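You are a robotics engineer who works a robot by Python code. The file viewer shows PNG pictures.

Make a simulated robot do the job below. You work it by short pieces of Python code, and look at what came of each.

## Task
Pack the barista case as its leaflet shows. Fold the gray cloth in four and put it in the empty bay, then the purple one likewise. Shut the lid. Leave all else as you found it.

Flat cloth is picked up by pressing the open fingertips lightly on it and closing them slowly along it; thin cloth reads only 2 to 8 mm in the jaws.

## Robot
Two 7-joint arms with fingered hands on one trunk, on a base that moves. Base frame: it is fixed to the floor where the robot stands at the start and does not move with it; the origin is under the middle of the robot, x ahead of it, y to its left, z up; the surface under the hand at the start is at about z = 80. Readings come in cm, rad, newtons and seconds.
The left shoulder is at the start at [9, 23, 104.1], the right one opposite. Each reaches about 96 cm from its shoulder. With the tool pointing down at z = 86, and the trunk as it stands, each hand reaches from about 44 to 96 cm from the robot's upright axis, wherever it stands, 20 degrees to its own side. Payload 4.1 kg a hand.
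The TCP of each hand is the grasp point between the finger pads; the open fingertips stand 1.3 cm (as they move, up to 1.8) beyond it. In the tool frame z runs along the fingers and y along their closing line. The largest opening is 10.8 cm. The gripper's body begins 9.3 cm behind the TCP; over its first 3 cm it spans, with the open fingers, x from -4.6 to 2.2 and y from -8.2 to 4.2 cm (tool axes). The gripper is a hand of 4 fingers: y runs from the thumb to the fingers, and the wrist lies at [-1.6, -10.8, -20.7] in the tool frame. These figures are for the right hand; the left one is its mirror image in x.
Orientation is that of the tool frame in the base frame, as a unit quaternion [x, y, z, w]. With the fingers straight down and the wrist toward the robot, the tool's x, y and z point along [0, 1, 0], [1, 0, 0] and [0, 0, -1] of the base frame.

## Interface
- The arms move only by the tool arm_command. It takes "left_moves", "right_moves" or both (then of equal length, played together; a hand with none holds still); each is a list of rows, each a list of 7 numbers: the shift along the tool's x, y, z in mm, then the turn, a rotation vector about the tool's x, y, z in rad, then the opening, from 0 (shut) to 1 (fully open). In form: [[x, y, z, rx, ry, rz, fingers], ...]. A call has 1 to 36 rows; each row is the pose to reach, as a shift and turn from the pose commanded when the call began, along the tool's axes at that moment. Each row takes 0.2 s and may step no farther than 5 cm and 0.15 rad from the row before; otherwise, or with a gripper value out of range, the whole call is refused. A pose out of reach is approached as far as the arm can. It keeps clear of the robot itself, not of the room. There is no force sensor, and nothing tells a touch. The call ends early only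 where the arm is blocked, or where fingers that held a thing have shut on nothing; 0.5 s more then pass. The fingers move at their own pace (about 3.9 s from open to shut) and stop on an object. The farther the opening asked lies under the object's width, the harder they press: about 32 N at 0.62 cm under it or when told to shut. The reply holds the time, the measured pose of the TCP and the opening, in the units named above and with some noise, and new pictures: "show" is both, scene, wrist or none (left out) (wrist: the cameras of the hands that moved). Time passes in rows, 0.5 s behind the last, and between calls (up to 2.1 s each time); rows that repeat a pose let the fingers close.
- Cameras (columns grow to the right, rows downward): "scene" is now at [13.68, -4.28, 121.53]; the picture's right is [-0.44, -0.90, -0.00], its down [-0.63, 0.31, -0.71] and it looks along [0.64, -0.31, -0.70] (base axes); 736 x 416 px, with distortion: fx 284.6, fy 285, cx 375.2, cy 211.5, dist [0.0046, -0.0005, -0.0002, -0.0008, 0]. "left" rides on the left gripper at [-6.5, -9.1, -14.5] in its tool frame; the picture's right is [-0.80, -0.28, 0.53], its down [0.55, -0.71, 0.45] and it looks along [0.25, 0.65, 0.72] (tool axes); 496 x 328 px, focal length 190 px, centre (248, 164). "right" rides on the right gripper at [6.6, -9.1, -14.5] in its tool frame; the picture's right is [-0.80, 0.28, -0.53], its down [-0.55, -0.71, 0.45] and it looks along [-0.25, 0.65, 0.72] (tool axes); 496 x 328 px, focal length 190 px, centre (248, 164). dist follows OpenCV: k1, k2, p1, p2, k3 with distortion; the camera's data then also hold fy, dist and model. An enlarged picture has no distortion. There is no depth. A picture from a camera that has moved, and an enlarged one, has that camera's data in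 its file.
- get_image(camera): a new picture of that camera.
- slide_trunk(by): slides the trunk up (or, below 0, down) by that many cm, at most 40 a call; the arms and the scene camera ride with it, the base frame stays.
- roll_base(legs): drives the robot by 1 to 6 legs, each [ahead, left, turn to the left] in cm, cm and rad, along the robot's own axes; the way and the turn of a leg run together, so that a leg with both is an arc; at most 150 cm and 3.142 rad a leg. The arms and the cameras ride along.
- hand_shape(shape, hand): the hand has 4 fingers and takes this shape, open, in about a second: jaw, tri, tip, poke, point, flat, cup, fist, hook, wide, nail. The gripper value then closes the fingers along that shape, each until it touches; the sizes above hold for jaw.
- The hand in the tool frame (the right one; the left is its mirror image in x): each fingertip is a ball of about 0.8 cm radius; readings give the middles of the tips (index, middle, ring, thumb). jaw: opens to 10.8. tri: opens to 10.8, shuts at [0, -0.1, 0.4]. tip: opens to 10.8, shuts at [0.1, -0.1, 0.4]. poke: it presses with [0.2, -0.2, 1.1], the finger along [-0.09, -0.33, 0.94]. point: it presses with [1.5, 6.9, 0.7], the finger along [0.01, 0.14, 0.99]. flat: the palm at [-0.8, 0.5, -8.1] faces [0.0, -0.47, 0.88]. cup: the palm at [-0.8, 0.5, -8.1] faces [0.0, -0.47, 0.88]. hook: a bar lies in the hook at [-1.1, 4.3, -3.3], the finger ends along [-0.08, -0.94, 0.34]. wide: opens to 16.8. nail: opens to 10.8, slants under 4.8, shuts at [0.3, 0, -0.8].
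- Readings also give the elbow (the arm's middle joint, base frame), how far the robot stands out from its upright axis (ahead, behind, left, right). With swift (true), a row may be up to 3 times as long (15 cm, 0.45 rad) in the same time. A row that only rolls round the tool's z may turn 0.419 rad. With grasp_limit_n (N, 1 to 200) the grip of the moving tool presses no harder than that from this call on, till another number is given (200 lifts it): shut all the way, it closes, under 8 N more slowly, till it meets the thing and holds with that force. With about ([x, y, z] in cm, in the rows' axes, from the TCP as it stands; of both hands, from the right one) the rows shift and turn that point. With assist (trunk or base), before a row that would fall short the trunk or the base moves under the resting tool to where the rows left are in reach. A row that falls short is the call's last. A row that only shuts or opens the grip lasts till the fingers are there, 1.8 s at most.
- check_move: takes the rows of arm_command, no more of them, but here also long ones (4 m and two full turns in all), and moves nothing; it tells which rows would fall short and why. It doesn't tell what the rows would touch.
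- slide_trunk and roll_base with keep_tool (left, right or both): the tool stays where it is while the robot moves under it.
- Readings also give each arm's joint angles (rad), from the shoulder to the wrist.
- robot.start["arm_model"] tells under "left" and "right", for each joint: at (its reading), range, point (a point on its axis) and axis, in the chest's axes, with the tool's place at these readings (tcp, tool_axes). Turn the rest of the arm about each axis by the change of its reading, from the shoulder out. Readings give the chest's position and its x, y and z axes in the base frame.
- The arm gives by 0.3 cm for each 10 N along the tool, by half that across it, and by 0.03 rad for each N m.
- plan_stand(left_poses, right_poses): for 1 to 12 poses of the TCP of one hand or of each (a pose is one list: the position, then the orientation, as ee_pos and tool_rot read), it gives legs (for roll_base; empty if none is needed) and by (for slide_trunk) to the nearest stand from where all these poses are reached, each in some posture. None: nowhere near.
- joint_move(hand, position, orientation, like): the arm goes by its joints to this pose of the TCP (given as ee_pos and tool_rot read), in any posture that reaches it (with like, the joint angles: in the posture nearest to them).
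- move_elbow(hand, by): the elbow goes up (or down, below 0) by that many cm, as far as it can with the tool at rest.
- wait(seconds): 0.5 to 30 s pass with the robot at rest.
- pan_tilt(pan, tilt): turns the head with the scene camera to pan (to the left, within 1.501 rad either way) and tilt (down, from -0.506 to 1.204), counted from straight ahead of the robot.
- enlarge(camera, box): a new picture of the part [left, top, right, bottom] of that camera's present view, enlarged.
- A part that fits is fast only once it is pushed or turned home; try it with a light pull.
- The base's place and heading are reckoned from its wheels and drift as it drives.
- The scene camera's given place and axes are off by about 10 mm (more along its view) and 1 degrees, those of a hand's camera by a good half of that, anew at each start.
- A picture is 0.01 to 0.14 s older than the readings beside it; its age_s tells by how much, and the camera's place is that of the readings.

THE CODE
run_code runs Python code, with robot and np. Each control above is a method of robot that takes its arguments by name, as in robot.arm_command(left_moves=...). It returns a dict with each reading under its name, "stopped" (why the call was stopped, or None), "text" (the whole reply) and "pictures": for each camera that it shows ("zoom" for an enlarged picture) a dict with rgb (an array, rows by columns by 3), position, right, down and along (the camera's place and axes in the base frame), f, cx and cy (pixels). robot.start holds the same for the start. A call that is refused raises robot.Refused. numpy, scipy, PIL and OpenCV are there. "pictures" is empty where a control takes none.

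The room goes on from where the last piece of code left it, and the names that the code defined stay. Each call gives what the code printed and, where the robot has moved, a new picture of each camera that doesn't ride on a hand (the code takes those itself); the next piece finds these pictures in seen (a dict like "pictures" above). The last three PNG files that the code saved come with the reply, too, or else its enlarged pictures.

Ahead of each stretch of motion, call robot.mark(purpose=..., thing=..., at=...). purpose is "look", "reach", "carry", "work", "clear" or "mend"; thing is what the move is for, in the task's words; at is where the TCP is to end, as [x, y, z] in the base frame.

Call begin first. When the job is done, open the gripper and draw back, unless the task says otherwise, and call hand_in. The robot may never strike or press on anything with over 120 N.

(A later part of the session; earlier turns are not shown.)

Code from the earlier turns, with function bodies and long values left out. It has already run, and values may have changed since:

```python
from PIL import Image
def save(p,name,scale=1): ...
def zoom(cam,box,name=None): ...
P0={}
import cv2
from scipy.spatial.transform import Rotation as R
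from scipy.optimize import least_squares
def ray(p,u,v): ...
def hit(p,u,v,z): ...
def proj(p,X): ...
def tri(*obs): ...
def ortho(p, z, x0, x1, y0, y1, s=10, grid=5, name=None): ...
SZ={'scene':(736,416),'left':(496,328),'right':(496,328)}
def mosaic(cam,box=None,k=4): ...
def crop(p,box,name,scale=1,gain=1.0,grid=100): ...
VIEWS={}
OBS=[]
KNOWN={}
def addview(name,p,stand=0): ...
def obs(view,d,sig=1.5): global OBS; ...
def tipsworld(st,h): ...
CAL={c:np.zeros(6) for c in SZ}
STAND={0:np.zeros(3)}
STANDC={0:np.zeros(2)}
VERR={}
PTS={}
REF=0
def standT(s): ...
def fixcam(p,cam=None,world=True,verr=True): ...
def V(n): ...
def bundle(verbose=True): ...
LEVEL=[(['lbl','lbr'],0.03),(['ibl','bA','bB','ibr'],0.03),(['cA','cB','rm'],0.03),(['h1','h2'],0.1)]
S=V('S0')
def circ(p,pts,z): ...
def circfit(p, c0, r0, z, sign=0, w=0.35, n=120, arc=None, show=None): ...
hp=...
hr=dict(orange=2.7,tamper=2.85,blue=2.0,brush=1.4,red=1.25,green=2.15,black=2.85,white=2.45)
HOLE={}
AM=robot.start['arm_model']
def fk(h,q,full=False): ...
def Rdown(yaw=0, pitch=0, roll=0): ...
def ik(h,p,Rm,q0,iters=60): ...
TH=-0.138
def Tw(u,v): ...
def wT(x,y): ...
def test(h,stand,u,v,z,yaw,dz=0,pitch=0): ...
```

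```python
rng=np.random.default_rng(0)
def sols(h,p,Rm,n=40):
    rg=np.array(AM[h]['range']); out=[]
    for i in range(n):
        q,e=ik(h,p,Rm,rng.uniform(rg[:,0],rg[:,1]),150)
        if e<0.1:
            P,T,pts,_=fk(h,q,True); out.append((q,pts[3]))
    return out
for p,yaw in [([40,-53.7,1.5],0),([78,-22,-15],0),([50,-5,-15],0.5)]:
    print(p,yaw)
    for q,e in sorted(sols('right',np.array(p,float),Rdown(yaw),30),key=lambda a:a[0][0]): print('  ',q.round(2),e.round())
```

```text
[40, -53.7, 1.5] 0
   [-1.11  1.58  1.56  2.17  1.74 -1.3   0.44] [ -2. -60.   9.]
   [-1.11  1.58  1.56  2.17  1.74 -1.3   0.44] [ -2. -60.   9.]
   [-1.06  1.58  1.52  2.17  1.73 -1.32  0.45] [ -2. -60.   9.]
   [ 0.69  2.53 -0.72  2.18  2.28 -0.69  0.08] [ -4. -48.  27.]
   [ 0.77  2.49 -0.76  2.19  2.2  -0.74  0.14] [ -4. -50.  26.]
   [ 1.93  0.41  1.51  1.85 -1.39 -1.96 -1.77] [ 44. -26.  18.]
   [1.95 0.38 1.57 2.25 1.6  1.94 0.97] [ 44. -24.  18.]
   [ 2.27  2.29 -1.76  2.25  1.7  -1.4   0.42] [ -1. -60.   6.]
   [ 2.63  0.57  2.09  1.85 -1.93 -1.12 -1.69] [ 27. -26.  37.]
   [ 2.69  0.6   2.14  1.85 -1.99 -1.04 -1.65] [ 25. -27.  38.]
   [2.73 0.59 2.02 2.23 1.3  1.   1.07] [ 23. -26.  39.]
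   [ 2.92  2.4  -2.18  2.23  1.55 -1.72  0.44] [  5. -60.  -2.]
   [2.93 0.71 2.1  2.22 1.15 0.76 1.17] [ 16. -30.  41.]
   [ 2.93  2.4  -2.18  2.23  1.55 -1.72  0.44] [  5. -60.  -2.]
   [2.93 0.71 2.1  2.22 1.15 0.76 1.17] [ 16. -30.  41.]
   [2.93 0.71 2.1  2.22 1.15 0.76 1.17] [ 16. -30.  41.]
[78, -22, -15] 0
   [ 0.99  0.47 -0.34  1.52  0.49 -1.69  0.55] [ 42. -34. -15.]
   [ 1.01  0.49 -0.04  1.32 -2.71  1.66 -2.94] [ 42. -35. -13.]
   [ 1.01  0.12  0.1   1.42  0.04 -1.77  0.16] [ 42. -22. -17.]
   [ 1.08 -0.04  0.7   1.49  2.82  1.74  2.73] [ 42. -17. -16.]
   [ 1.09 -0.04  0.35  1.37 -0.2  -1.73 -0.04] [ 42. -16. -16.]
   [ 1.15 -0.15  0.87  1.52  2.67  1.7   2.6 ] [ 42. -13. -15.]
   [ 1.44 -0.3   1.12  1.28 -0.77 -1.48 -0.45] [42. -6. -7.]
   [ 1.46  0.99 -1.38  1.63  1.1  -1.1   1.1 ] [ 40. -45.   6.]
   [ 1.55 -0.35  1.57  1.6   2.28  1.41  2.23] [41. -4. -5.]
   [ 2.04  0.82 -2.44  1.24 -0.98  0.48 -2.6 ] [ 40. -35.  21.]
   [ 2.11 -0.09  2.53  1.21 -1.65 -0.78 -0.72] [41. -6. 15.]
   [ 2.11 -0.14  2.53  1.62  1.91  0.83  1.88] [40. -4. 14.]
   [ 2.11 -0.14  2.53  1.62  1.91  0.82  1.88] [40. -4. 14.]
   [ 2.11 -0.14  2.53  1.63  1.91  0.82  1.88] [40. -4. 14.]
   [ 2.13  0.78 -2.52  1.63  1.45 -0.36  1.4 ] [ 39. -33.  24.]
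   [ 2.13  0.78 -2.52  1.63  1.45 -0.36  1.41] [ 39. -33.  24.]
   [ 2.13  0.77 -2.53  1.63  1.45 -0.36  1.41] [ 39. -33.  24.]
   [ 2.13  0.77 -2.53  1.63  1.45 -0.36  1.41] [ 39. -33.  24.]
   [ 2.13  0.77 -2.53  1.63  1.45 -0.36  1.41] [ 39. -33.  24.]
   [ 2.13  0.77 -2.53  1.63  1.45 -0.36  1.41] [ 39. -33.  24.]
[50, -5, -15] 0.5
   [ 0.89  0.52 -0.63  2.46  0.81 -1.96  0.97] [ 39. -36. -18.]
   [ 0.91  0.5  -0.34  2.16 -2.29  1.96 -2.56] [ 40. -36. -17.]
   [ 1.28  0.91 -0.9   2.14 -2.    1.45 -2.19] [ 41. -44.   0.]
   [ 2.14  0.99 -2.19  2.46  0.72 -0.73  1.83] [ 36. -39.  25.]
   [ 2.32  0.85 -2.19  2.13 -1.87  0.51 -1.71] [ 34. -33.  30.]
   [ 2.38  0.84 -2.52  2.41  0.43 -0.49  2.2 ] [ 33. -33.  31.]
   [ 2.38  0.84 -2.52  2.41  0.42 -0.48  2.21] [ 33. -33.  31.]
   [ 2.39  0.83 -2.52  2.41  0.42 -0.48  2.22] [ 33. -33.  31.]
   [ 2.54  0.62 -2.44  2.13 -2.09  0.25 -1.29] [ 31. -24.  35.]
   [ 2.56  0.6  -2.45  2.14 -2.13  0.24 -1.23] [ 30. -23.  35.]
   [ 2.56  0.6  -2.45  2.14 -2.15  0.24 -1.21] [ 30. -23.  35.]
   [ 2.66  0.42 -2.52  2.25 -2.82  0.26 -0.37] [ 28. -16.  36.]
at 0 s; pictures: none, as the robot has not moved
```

```python
from scipy.spatial.transform import Slerp
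ST=dict(robot.start); CMD={}; CURSTAND=0; LOG=[]
def upd(r):
    for k,v in r.items():
        if k not in('pictures','text'): ST[k]=v
    if r.get('stopped'): print('STOPPED:',r['stopped']); print(r['text'])
    return r
def meas(h): return np.array(ST[h+'_ee_pos'],float),R.from_quat(ST[h+'_tool_rot']).as_matrix()
def sync(h,g=None):
    p,Rm=meas(h); CMD[h]=[p,Rm,CMD[h][2] if g is None else g]
for h in ['left','right']: CMD[h]=[meas(h)[0],Rdown(0),1.0]
def rot_err(A,B): return R.from_matrix(A@B.T).as_rotvec()
def path(h,wps,vmax=4.2,wmax=0.125,blend=4.0,acc=1.3,n=None,start=None,vend=None):
    """wps: list of (pos,R or None,grip or None[,vmax]); returns list of (pos,R,grip), one per row"""
    p0,R0,g0=start or CMD[h]; Ps=[np.array(p0,float)];Rs=[R0];Gs=[g0];Vs=[]
    for w in wps:
        Ps.append(Ps[-1] if w[0] is None else np.array(w[0],float)); Rs.append(Rs[-1] if w[1] is None else w[1]); Gs.append(Gs[-1] if w[2] is None else w[2]); Vs.append(w[3] if len(w)>3 else vmax)
    L=np.array([max(np.linalg.norm(Ps[i+1]-Ps[i]),np.linalg.norm(rot_err(Rs[i+1],Rs[i]))*vmax/wmax,1e-3) for i in range(len(wps))]); s=np.r_[0,np.cumsum(L)]
    N=max(200,int(s[-1]/0.05)); ss=np.linspace(0,s[-1],N)
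    Q=[R.from_matrix(r).as_quat() for r in Rs]
    for i in range(1,len(Q)):
        if Q[i]@Q[i-1]<0: Q[i]=-Q[i]
    sl=Slerp(s,R.from_matrix(np.array(Rs)))
    def at(t):
        t=np.clip(t,0,s[-1]); q=sl(t).as_quat(); i=np.clip(np.searchsorted(s,t,side='right')-1,0,len(Q)-1); q=q*np.sign((q*np.array(Q)[i]).sum(1))[:,None]
        return np.c_[np.stack([np.interp(t,s,np.array(Ps)[:,k]) for k in range(3)],1),q,np.interp(t,s,Gs)]
    X=at(ss)
    for i in range(1,len(s)-1):
        b=min(blend,0.5*L[i-1],0.5*L[i]); m=(ss>s[i]-b)&(ss<s[i]+b)
        if m.any():
            A,B,C=at(np.array([s[i]-b,s[i],s[i]+b])); t=((ss[m]-s[i]+b)/(2*b))[:,None]; X[m]=(1-t)**2*A+2*t*(1-t)*B+t*t*C
    v=np.array(Vs)[np.clip(np.searchsorted(s,ss,side='right')-1,0,len(Vs)-1)].astype(float); ds=ss[1]-ss[0]; v[0]=v[-1]=0.05
    for i in range(1,N): v[i]=min(v[i],np.sqrt(v[i-1]**2+2*acc*ds))
    for i in range(N-2,-1,-1): v[i]=min(v[i],np.sqrt(v[i+1]**2+2*acc*ds))
    T=np.r_[0,np.cumsum(ds/(0.5*(v[1:]+v[:-1])))]
    n=max(int(np.ceil(T[-1])),n or 1); tt=np.linspace(0,T[-1],n+1)[1:]
    Y=np.stack([np.interp(tt,T,X[:,k]) for k in range(8)],1)
    return [(y[:3],R.from_quat(y[3:7]).as_matrix(),float(np.clip(y[7],0,1))) for y in Y]
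def torows(h,tr):
    p0,R0,_=CMD[h]
    return [[float(x) for x in np.r_[10*R0.T@(p-p0),R.from_matrix(R0.T@Rm).as_rotvec(),g].round(5)] for p,Rm,g in tr]
def pad(tr,n,front=False,h=None):
    return ([tuple(CMD[h])]*(n-len(tr))+tr) if front else tr+[tr[-1]]*(n-len(tr))
def check(left=None,right=None):
    a={}; n=max(len(t) for t in (left,right) if t)
    for h,t in(('left',left),('right',right)):
        if t: a[h+'_moves']=torows(h,pad(t,n))[:36]
    print(robot.check_move(**a)['text'][:900])
def status(hs=('left','right')):
    for h in hs:
        p,Rm=meas(h); print(h,p,'dp',(p-CMD[h][0]).round(2),'dr',rot_err(Rm,CMD[h][1]).round(4),'w',ST[h+'_grip_width'],'q',np.round(ST[h+'_joint angles'],2),'elb',ST[h+'_elbow'])
def play(left=None,right=None,**kw):
    n=max(len(t) for t in (left,right) if t); T={h:pad(list(t),n) for h,t in(('left',left),('right',right)) if t}
    for i in range(0,n,36):
        r=upd(robot.arm_command(**{h+'_moves':torows(h,t[i:i+36]) for h,t in T.items()},**kw))
        for h,t in T.items():
            CMD[h]=list(t[min(i+35,n-1)]); LOG.append((h,meas(h)[0]-CMD[h][0],rot_err(meas(h)[1],CMD[h][1])))
        if r.get('stopped'):
            status(T); 
            for h in T: sync(h)
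            raise RuntimeError('stopped: %s'%r['stopped'])
    status(T); return r
def mark(purpose,thing,at): robot.mark(purpose=purpose,thing=thing,at=[round(float(x),1) for x in at])
def op(w): return float(np.clip(w/10.8,0,1))
tr=path('right',[([38.1,-52.9,91],Rdown(0),op(6.5)),([38.1,-52.9,85],None,None)])
print(len(tr)); check(right=tr)
mark('reach','blue bottle',[38.1,-52.9,85])
r=upd(robot.hand_shape(shape='tri',hand='right')); print(r['text'])
z=zoom('scene',[500,0,700,125],'a.png')
save(robot.get_image(camera='right')['pictures']['right'],'b.png',2)
```

```text
8
every row is in reach
right fingertips at the last pose, as now bent (base frame): [[44.1, -51.9, 84.7], [44.2, -53.8, 84.7], [44.2, -55.6, 85.1], [31.9, -53.5, 84.9]]
clock: 0.9
left_ee_pos: [64.43, -5.16, 105.29]
left_tool_rot: [0.707, 0.707, 0.001, -0.002]
left_grip_width: 10.76
left_shape: jaw
left_fingertips: [[-0.92, 6.05, 0.36], [0.99, 6.18, 0.4], [2.89, 6.2, -0.02], [0.65, -6.17, 0.27]]
left_joint angles: [1.953, 0.63, -1.246, 1.33, -1.752, 1.529, -2.019]
left_elbow: [43.2, 27.8, 121.1]
right_ee_pos: [40.5, -54.04, 102.18]
right_tool_rot: [0.708, 0.706, 0.001, -0.001]
right_grip_width: 10.53
right_shape: tri
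right_fingertips: [[1.04, 6.08, 0.4], [-0.96, 6.11, 0.43], [-2.79, -0.76, -5.74], [-0.75, -6.07, 0.26]]
right_joint angles: [0.787, 2.459, -1.005, 1.901, -0.714, 0.77, 2.798]
right_elbow: [-3.7, -51.3, 125.7]
trunk travel left (down, up): [-51.9, 42.1]
robot x, y, heading: [0.02, -0.2, 0.0]
stands out: [73.0, 29.0, 34.0, 67.0]
chest position: [0.3, -0.2, 101.22]
chest axes: [[1.0, 0.0, -0.003], [0.0, 1.0, 0.002], [0.003, -0.002, 1.0]]
head pan, tilt: [-0.452, 0.777]
at 1 s; pictures: scene, a.png, b.png
```

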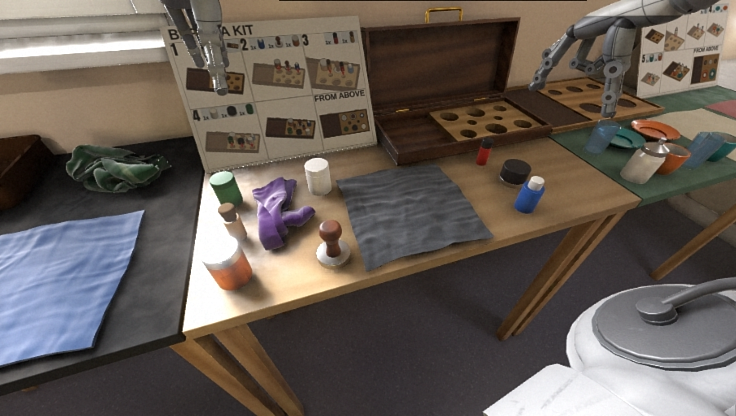

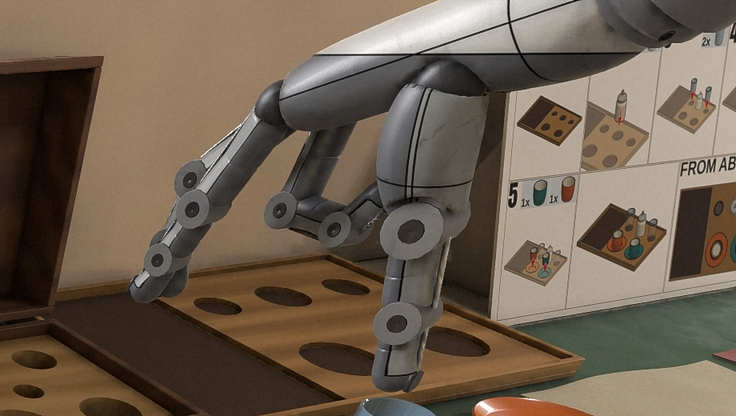

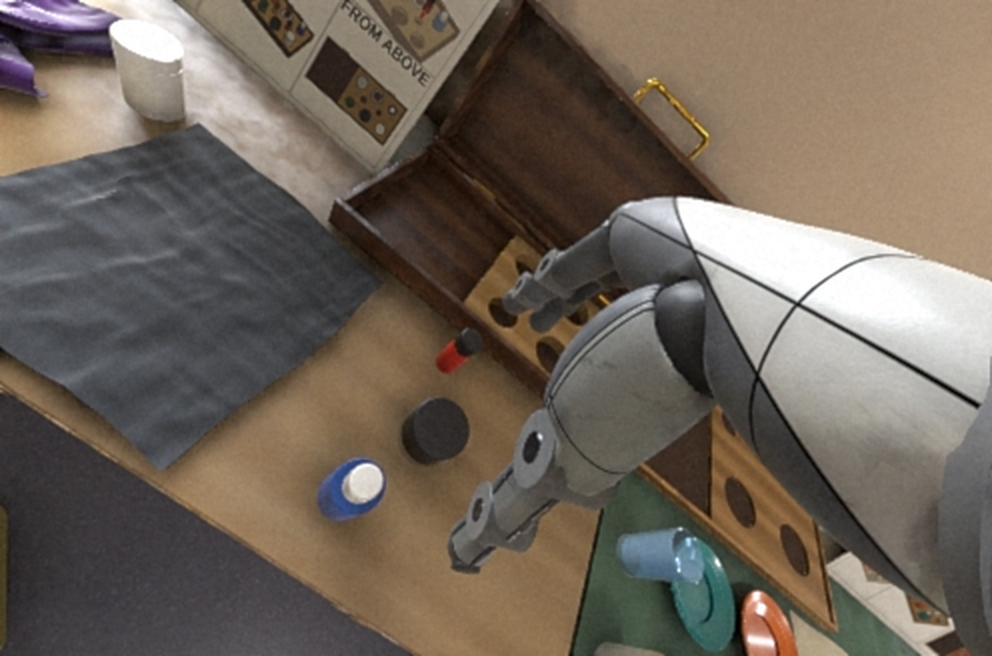

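```python
def frame(ax):
    ax=ax/np.linalg.norm(ax); a=np.cross([0,1,0],ax); a/=np.linalg.norm(a); return a,np.cross(ax,a),ax
def edges(p,c,ax,prims,n=24):
    """3D sample points (and tangent ends) on visible edges; c = centre of the base"""
    a,b,ax=frame(np.array(ax,float)); o=np.array(p['position'])-c; ph=np.arctan2(o@b,o@a); d=np.hypot(o@a,o@b); P=[];T=[]
    for pr in prims:
        r=pr[1]; al=np.arccos(min(r/d,0.999))
        if pr[0]=='side':
            for s in(-1,1):
                e=np.cos(ph+s*al)*a+np.sin(ph+s*al)*b
                for z in np.linspace(pr[2],pr[3],n//2): P.append(c+r*e+z*ax); T.append(ax)
        else:
            th={'near':ph+np.linspace(-al,al,n)*0.92,'far':ph+np.pi+np.linspace(-1,1,n)*(np.pi-al)*0.92,'all':ph+np.linspace(0,2*np.pi,2*n,endpoint=False)}[pr[3]]
            for t in th: P.append(c+r*(np.cos(t)*a+np.sin(t)*b)+pr[2]*ax); T.append(-np.sin(t)*a+np.cos(t)*b)
    return np.array(P),np.array(T)
def blur(p):
    if '_g' not in p: p['_g']=cv2.GaussianBlur(np.sqrt(p['rgb'].astype('float32'))*16,(0,0),1.0)
    return p['_g']
def search(p,P,T,wcm):
    uv=proj(p,P); t=proj(p,P+0.01*T)-uv; t/=np.linalg.norm(t,axis=1)[:,None]; nrm=np.c_[-t[:,1],t[:,0]]
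    w=max(3,wcm*p['f']/np.mean((P-p['position'])@p['along'])); s=np.arange(-np.ceil(w)-1,np.ceil(w)+1.1,0.5); I=0
    for dt in(-2,0,2):
        q=(uv[:,None]+nrm[:,None]*s[None,:,None]+dt*t[:,None]).astype('float32'); I=I+cv2.remap(blur(p),q[...,0],q[...,1],cv2.INTER_LINEAR)/3
    g=np.linalg.norm(np.gradient(I,axis=1),axis=2)*2; g2=g*np.exp(-0.5*(s/w)**2); k=g2[:,2:-2].argmax(1)+2; gm=g[np.arange(len(k)),k]
    H,W=p['rgb'].shape[:2]; ok=(uv[:,0]>3)&(uv[:,0]<W-3)&(uv[:,1]>3)&(uv[:,1]<H-3)&(gm>2.0)
    if 'mask' in p: ok&=p['mask'][uv[:,1].clip(0,H-1).astype(int),uv[:,0].clip(0,W-1).astype(int)]
    return uv+nrm*s[k][:,None],nrm,ok
def fitmodel(views,model,x0,prior=None,ws=(0.4,0.25,0.15,0.1),sig=1.0):
    """model(x,i)-> list of (c,axis,prims) for view i"""
    x=np.array(x0,float)
    def samp(x,i):
        E=[edges(views[i],*m) if len(m)==3 else m for m in model(x,i)]; return np.concatenate([e[0] for e in E]),np.concatenate([e[1] for e in E])
    for w in ws:
        F=[search(p,*samp(x,i),w) for i,p in enumerate(views)]
        def res(x):
            r=[(((proj(p,samp(x,i)[0])-F[i][0])*F[i][1]).sum(1)*F[i][2])/sig for i,p in enumerate(views)]
            r=np.concatenate(r); r=np.sign(r)*np.sqrt(np.log1p(r*r))
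            return r if prior is None else np.r_[r,prior(x)]
        s=least_squares(res,x); x=s.x
    inl=[round(float(np.mean((np.abs(((proj(p,samp(x,i)[0])-F[i][0])*F[i][1]).sum(1))<1.2*sig)&F[i][2])),2) for i,p in enumerate(views)]
    return x,inl,[samp(x,i)[0] for i in range(len(views))]
def tile(p,P,size=480,margin=0.25,gain=1.3):
    uv=proj(p,P); c=(uv.min(0)+uv.max(0))/2; half=np.ptp(uv,axis=0).max()*(0.5+margin); s=size/(2*half)
    M=np.array([[s,0,size/2-s*c[0]],[0,s,size/2-s*c[1]]]); im=cv2.warpAffine((255*(p['rgb']/255.)**(1/gain)).astype('uint8'),M,(size,size),flags=cv2.INTER_CUBIC)
    for q in uv@M[:,:2].T+M[:,2]: cv2.circle(im,(int(q[0]*16),int(q[1]*16)),18,(0,255,255),-1,cv2.LINE_AA,4)
    return im
def sheet(ims,name,cols=4):
    while len(ims)%cols: ims=ims+[np.zeros_like(ims[0])]
    Image.fromarray(np.vstack([np.hstack(ims[i:i+cols]) for i in range(0,len(ims),cols)])).save(name)
ZT=79.9; UP=np.array([0,0,1.])
def cyl(r,h,top=True): return [('side',r,0.4,h-0.4),('rim',r-0.04,0.05,'near'),('rim',r-0.05,h-0.06,'far')]
SHAPE=dict(
 blue=(lambda d:[('side',d[0],0.4,d[1]-0.3),('rim',d[0]-0.04,0.05,'near'),('rim',d[0]-0.05,d[1]-0.05,'near'),('side',d[2],d[1]+0.2,d[3]-0.3),('rim',d[2]-0.05,d[3]-0.06,'far'),('rim',d[2],d[1],'near')],[1.93,5.2,1.2,7.0],(38.1,-52.87),['S0','R0']),
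 red=(lambda d:cyl(d[0],d[1])+[('rim',d[0],d[2],'near')],[1.2,6.35,4.4],(54.55,-55.8),['S0','R0']),
 black=(lambda d:cyl(d[0],d[1])+[('rim',d[0],d[2],'near')],[2.85,3.65,0.9],(45.96,-57.4),['S0','R0']),
 white=(lambda d:cyl(d[0],d[1]),[2.42,6.5],(62.45,-16.63),['S0','R0','L0']),
 green=(lambda d:cyl(d[0],d[1]),[2.17,6.15],(66.55,1.27),['S0','L0']),
 orange=(lambda d:cyl(d[0],d[1])+[('rim',d[0],d[2],'near')],[2.66,6.6,5.3],(47.27,3.2),['S0']),
 brush=(lambda d:[('side',d[0],0.4,d[1]-0.3),('rim',d[0]-0.04,0.05,'near'),('rim',d[2]-0.05,d[3]-0.1,'far')],[1.37,4.3,1.25,7.08],(56.02,1.3),['S0','L0']),
 tamper=(lambda d:[('rim',d[0]-0.04,0.05,'near'),('rim',d[0]-0.03,d[1],'all')],[2.86,1.1],(43.95,-12.86),['S0']))
ITEM={}; ims=[]
for k,(f,d0,c0,vs) in SHAPE.items():
    vv=[V(v) for v in vs]
    x,inl,Ps=fitmodel(vv,lambda x,i:[(np.r_[x[:2],x[2]],UP,f(x[3:]))],np.r_[c0,ZT,d0],prior=lambda x:[(x[2]-ZT)/(0.3 if len(vs)>1 else 0.01)])
    ITEM[k]=dict(c=x[:3],d=x[3:]); print(k,x.round(2),inl); ims+=[tile(p,P,400) for p,P in zip(vv,Ps)]
sheet(ims,'a.png',4)
```

```text
blue [ 38.14 -52.86  79.82   2.     5.55   1.23   7.34] [0.9, 0.94]
red [ 54.64 -55.82  79.78   1.23   6.71   4.8 ] [0.81, 0.96]
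black [ 46.04 -57.42  79.73   2.88   4.19   1.14] [0.94, 0.67]
white [ 62.49 -16.58  79.8    2.46   6.59] [0.79, 0.99, 0.96]
green [66.73  1.35 79.92  2.2   6.19] [0.82, 0.9]
orange [47.19  3.21 79.9   2.7   7.07  5.74] [0.81]
brush [56.04  1.33 79.88  1.4  61.47  1.33  7.28] [0.56, 0.68]
tamper [ 43.85 -12.78  79.9    2.9    1.18] [0.78]
at 1 s; pictures: a.png
```

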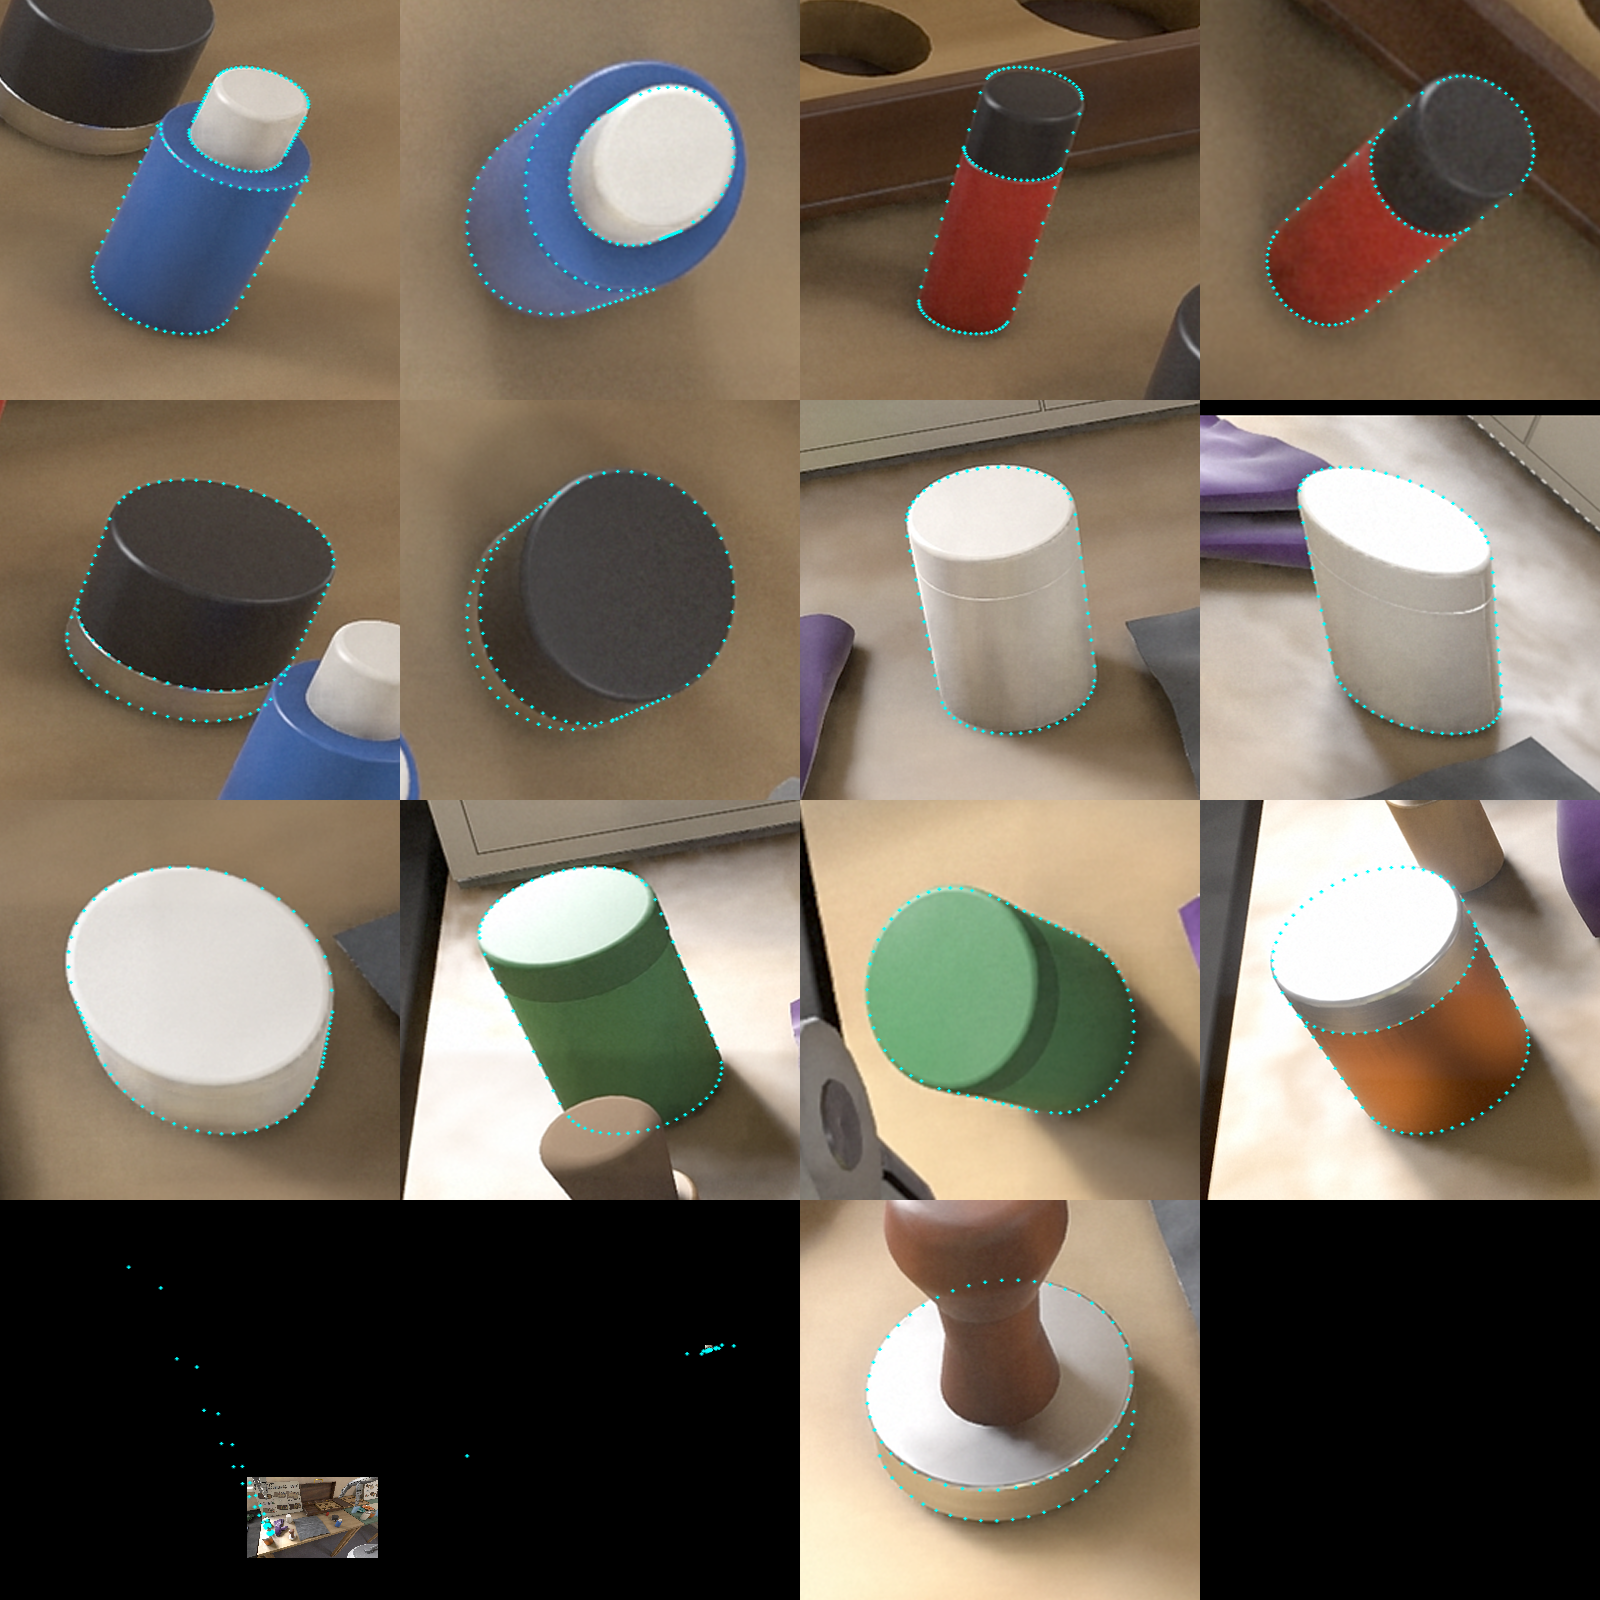

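```python
ZT=79.82
mark('reach','blue bottle',[38.15,-52.8,85.2])
tr=path('right',[([38.15,-52.8,92],Rdown(0),op(6.0)),([38.15,-52.8,85.2],None,None,2.5)],n=10)
play(right=tr)
print(ST['right_fingertips'])
def snap(name,cam,box=None,k=4):
    p=mosaic(cam,box,k); addview(name,p,CURSTAND); VIEWS[name]['st']=dict(ST); return V(name)
def boxof(cam,X,m=10):
    p=fixcam(robot.get_image(camera=cam)['pictures'][cam],cam); uv=proj(p,np.array(X,float)); W,H=SZ[cam]
    return [int(max(0,uv[:,0].min()-m)),int(max(0,uv[:,1].min()-m)),int(min(W,uv[:,0].max()+m)),int(min(H,uv[:,1].max()+m))]
r1=snap('R1','right',None,3)
save(r1,'a.png')
s1=snap('S1','scene',[470,90,620,240],5); save(s1,'b.png')
```

```text
right [ 38.05 -52.69  85.37] dp [-0.1   0.11  0.17] dr [ 0.      0.     -0.0028] w 5.87 q [ 0.71  2.37 -1.34  2.14 -0.84  0.28  2.74] elb [-1.3, -53.6, 124.0]
[[0.89, 3.85, 0.39], [-1.04, 3.7, 0.35], [-2.66, -0.76, -6.0], [-0.45, -3.84, 0.31]]
at 4 s; pictures: scene, a.png, b.png
```

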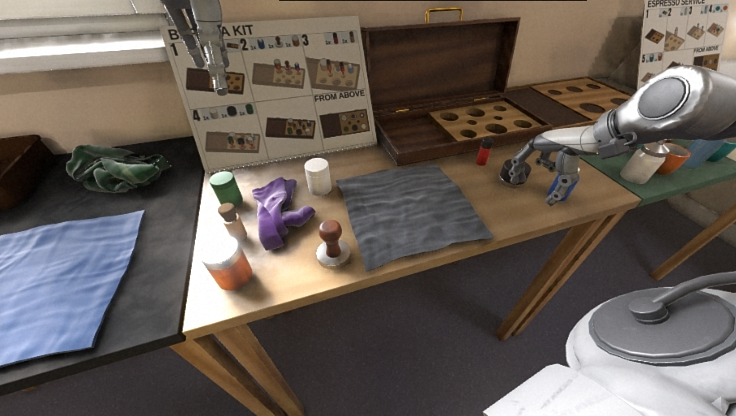

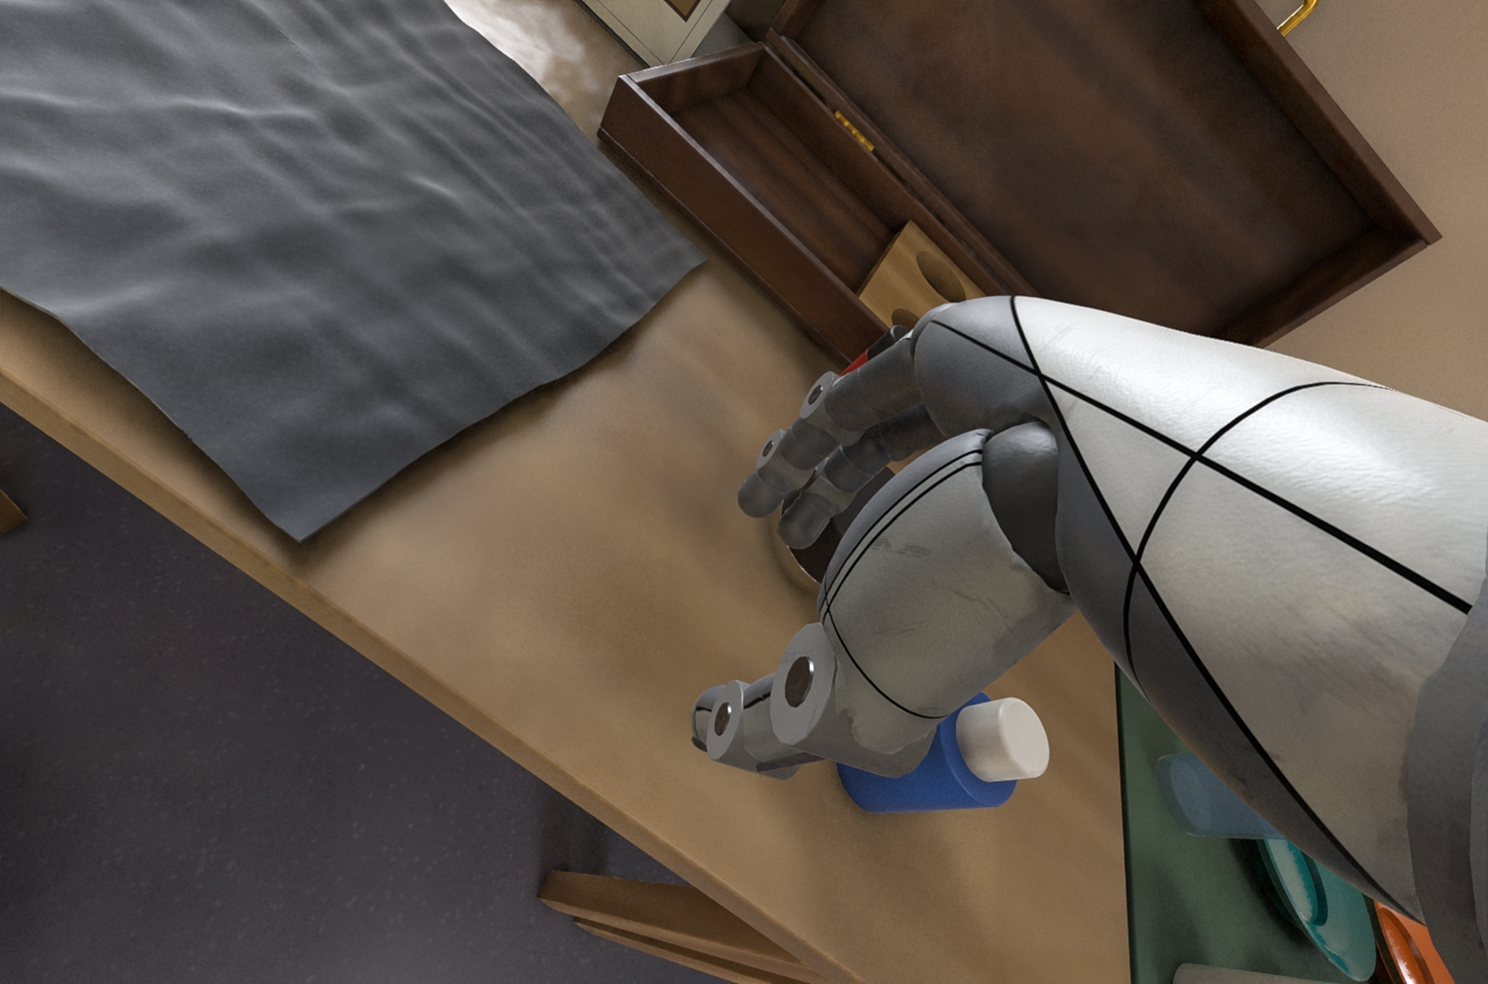

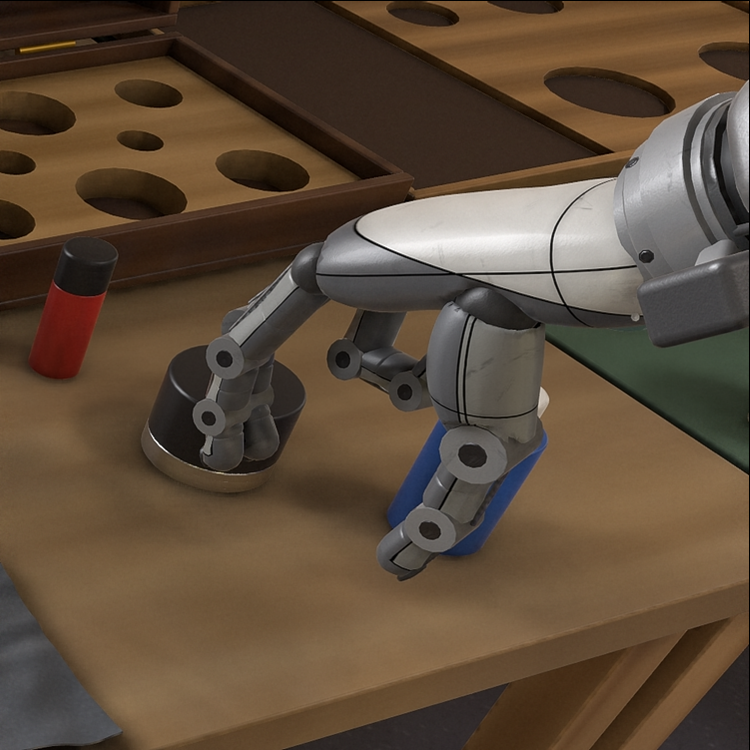

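```python
print(np.array([np.r_[t[0],t[2]] for t in tr]).round(2))
r1=V('R1'); s1=V('S1')
c0=hit(r1,1020,735,87.15); print(c0)
f=SHAPE['blue'][0]; d=ITEM['blue']['d']
x,inl,Ps=fitmodel([r1,s1],lambda x,i:[(np.r_[x[:2],ZT],UP,f(d))],c0[:2],ws=(0.3,0.2,0.1)); print(x,inl)
ims=[tile(p,P,500) for p,P in zip([r1,s1],Ps)]
for k in ['black','red']:
    ims.append(tile(s1,edges(s1,ITEM[k]['c'],UP,SHAPE[k][0](ITEM[k]['d']))[0],500))
sheet(ims,'a.png',4)
print(proj(r1,tipsworld(ST,'right')).round(),proj(s1,tipsworld(ST,'right')).round())
z=zoom('scene',[520,60,736,220],'b.png')
```

```text
[[ 40.4  -54.01 101.78   0.98]
 [ 40.11 -53.85 100.53   0.93]
 [ 39.64 -53.6   98.49   0.84]
 [ 38.99 -53.25  95.64   0.71]
 [ 38.46 -52.97  92.93   0.61]
 [ 38.24 -52.85  90.87   0.57]
 [ 38.15 -52.8   88.89   0.56]
 [ 38.15 -52.8   86.94   0.56]
 [ 38.15 -52.8   85.66   0.56]
 [ 38.15 -52.8   85.2    0.56]]
[ 37.88789966 -62.5806141   87.15      ]
[ 37.92761714 -62.78925132] [0.51, 0.29]
[[760. 498.]
 [801. 530.]
 [971. 601.]
 [723. 723.]] [[225. 446.]
 [262. 434.]
 [454. 350.]
 [407. 548.]]
at 4 s; pictures: a.png, b.png
```

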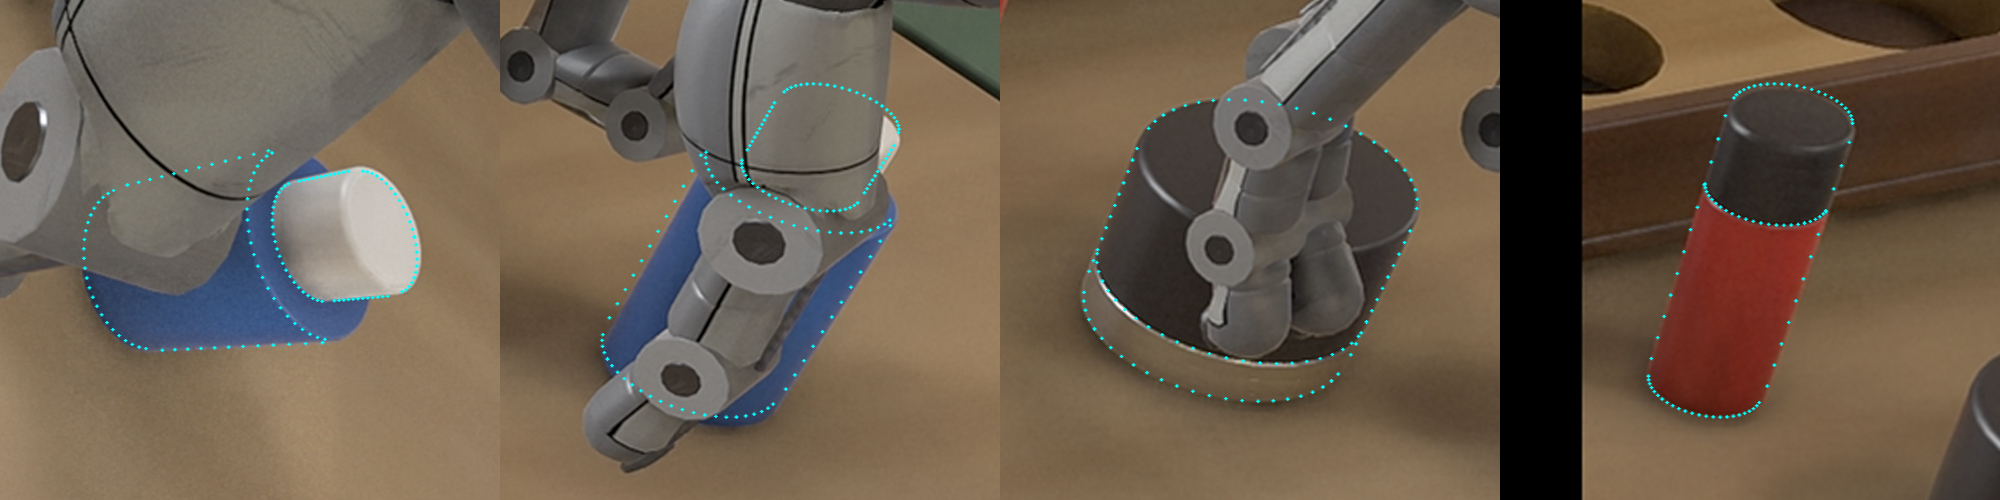

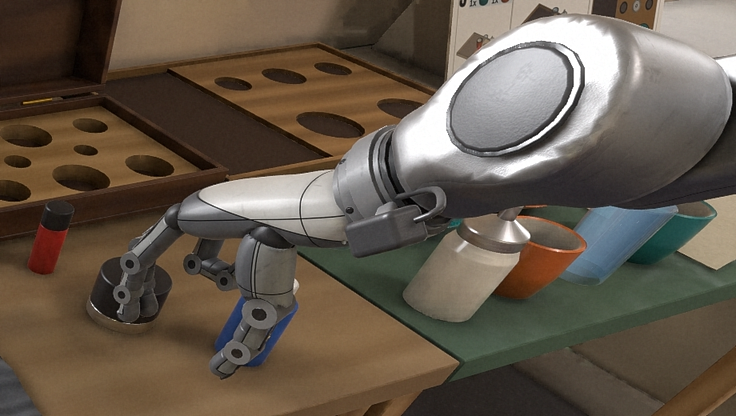

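```python
r1=snap('R1','right',None,3); s1=snap('S1','scene',[470,90,620,240],5)
best=[]
for dx in(-0.4,-0.2,0,0.2):
  for dy in(-0.2,0,0.2,0.4):
    x,inl,Ps=fitmodel([r1,s1],lambda x,i:[(np.r_[x[:2],ZT],UP,f(d))],[37.9+dx,-62.8+dy],ws=(0.2,0.1)); best.append((sum(inl),x,inl,Ps))
best.sort(key=lambda a:-a[0]); print([(b[1].round(2),b[2]) for b in best[:4]])
x=best[0][1]
sheet([tile(p,P,600) for p,P in zip([r1,s1],best[0][3])],'a.png',2)
tr=path('right',[([38.0,-57.5,86.2],None,None),([x[0],x[1],84.8],None,None)],vmax=2.5); check(right=tr)
```

```text
[(array([ 37.89, -62.82]), [0.59, 0.28]), (array([ 37.88, -62.67]), [0.58, 0.28]), (array([ 37.93, -62.75]), [0.6, 0.26]), (array([ 37.95, -62.78]), [0.55, 0.28])]
every row is in reach
right fingertips at the last pose, as now bent (base frame): [[41.6, -61.8, 84.5], [41.5, -63.7, 84.5], [37.0, -65.4, 90.9], [34.0, -63.1, 84.6]]
at 4 s; pictures: scene, a.png
```

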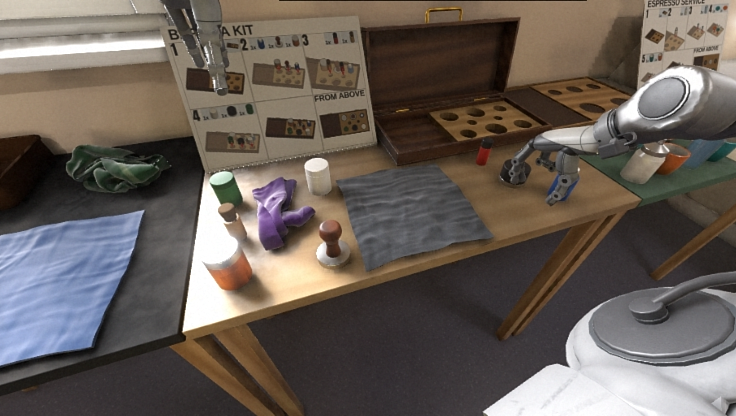

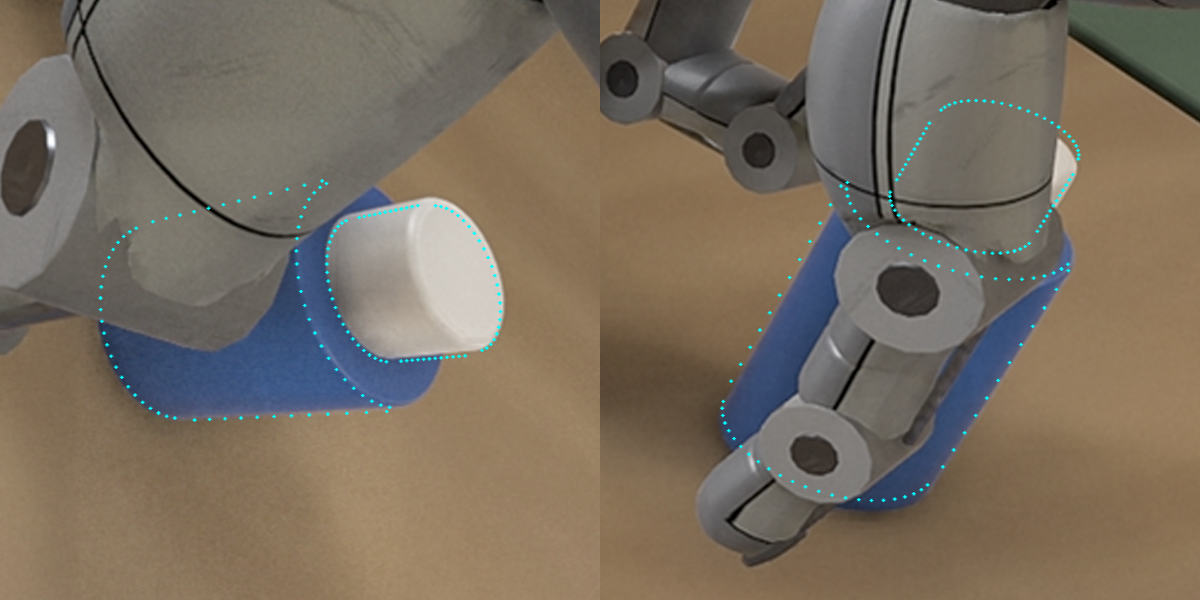

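```python
mark('reach','blue bottle',[37.85,-62.7,84.7])
tr=path('right',[([38.0,-57.5,86.0],None,None),([37.85,-62.7,84.6],None,None)],vmax=2.5)
play(right=tr)
r2=snap('R2','right',None,3); s2=snap('S2','scene',[490,100,640,240],5)
c=np.array([37.8,-62.7,ZT])
sheet([tile(p,edges(p,c,UP,f(d))[0],700,0.5) for p in [r2,s2]],'a.png',2)
```

```text
right [ 37.82 -62.63  84.69] dp [-0.03  0.07  0.09] dr [ 0.0028  0.     -0.    ] w 5.87 q [ 0.98  2.31 -1.65  1.88 -0.62  0.43  2.35] elb [-2.5, -55.9, 119.8]
at 6 s; pictures: scene, a.png
```

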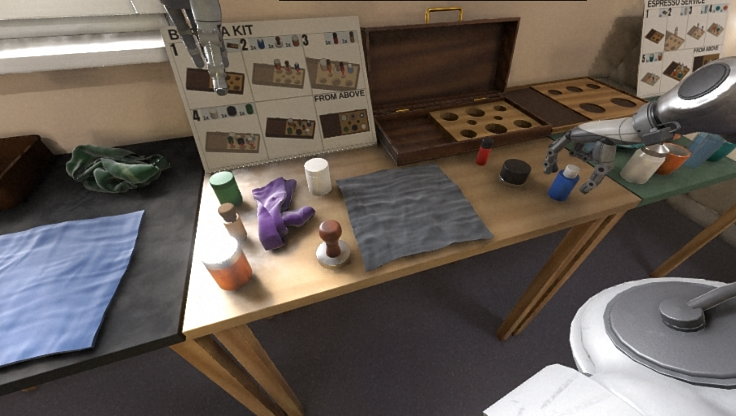

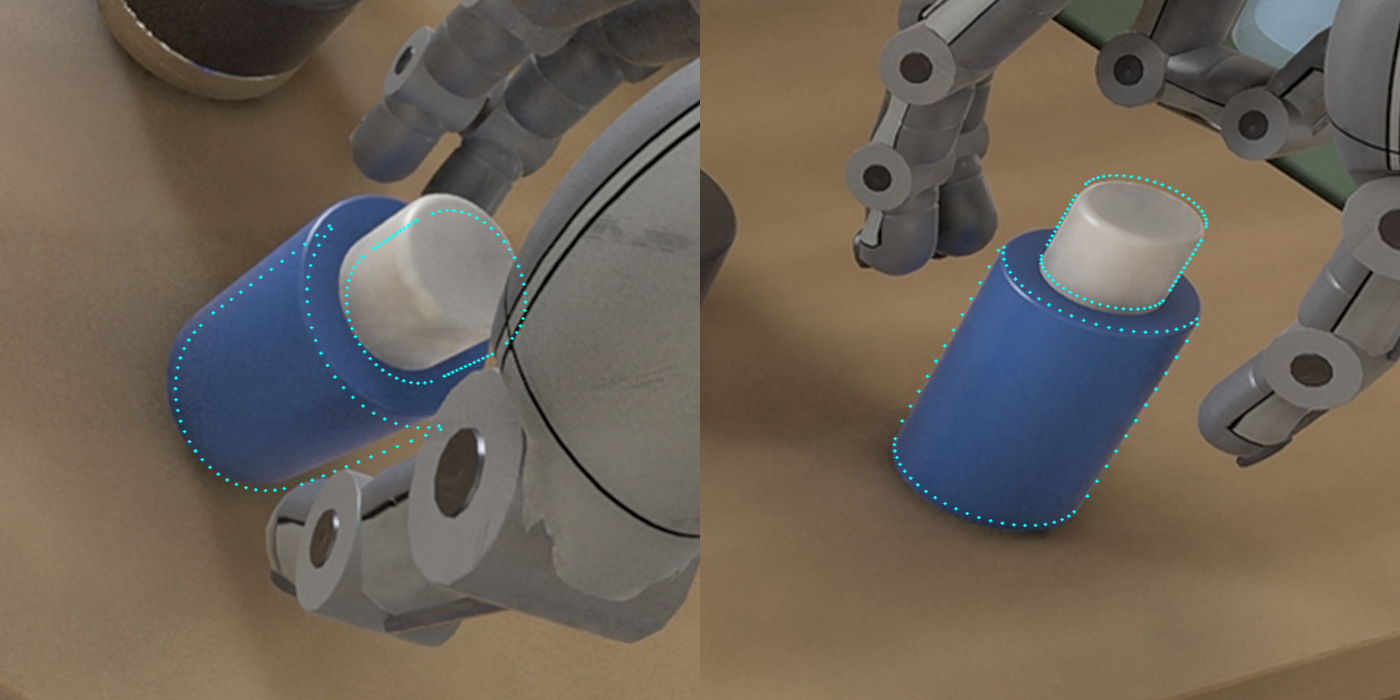

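```python
save(VIEWS['R2'],'b.png')
p,Rm,g=CMD['right']
play(right=[(p,Rm,0.0)],grasp_limit_n=14)
print(ST['right_fingertips'])
r3=snap('R3','right',[190,120,345,270],4); s3=snap('S3','scene',[490,100,640,240],5)
sheet([tile(p,edges(p,c,UP,f(d))[0],700,0.5) for p in [r3,s3]],'a.png',2)
```

```text
right [ 37.75 -62.6   84.73] dp [-0.1   0.1   0.13] dr [ 0.      0.     -0.0028] w 3.14 q [ 0.98  2.31 -1.64  1.89 -0.62  0.43  2.35] elb [-2.6, -55.8, 119.8]
[[0.91, 2.32, 0.35], [-1.0, 2.06, 0.4], [-2.7, -0.73, -6.5], [-0.13, -2.59, 0.27]]
at 7 s; pictures: scene, b.png, a.png
```

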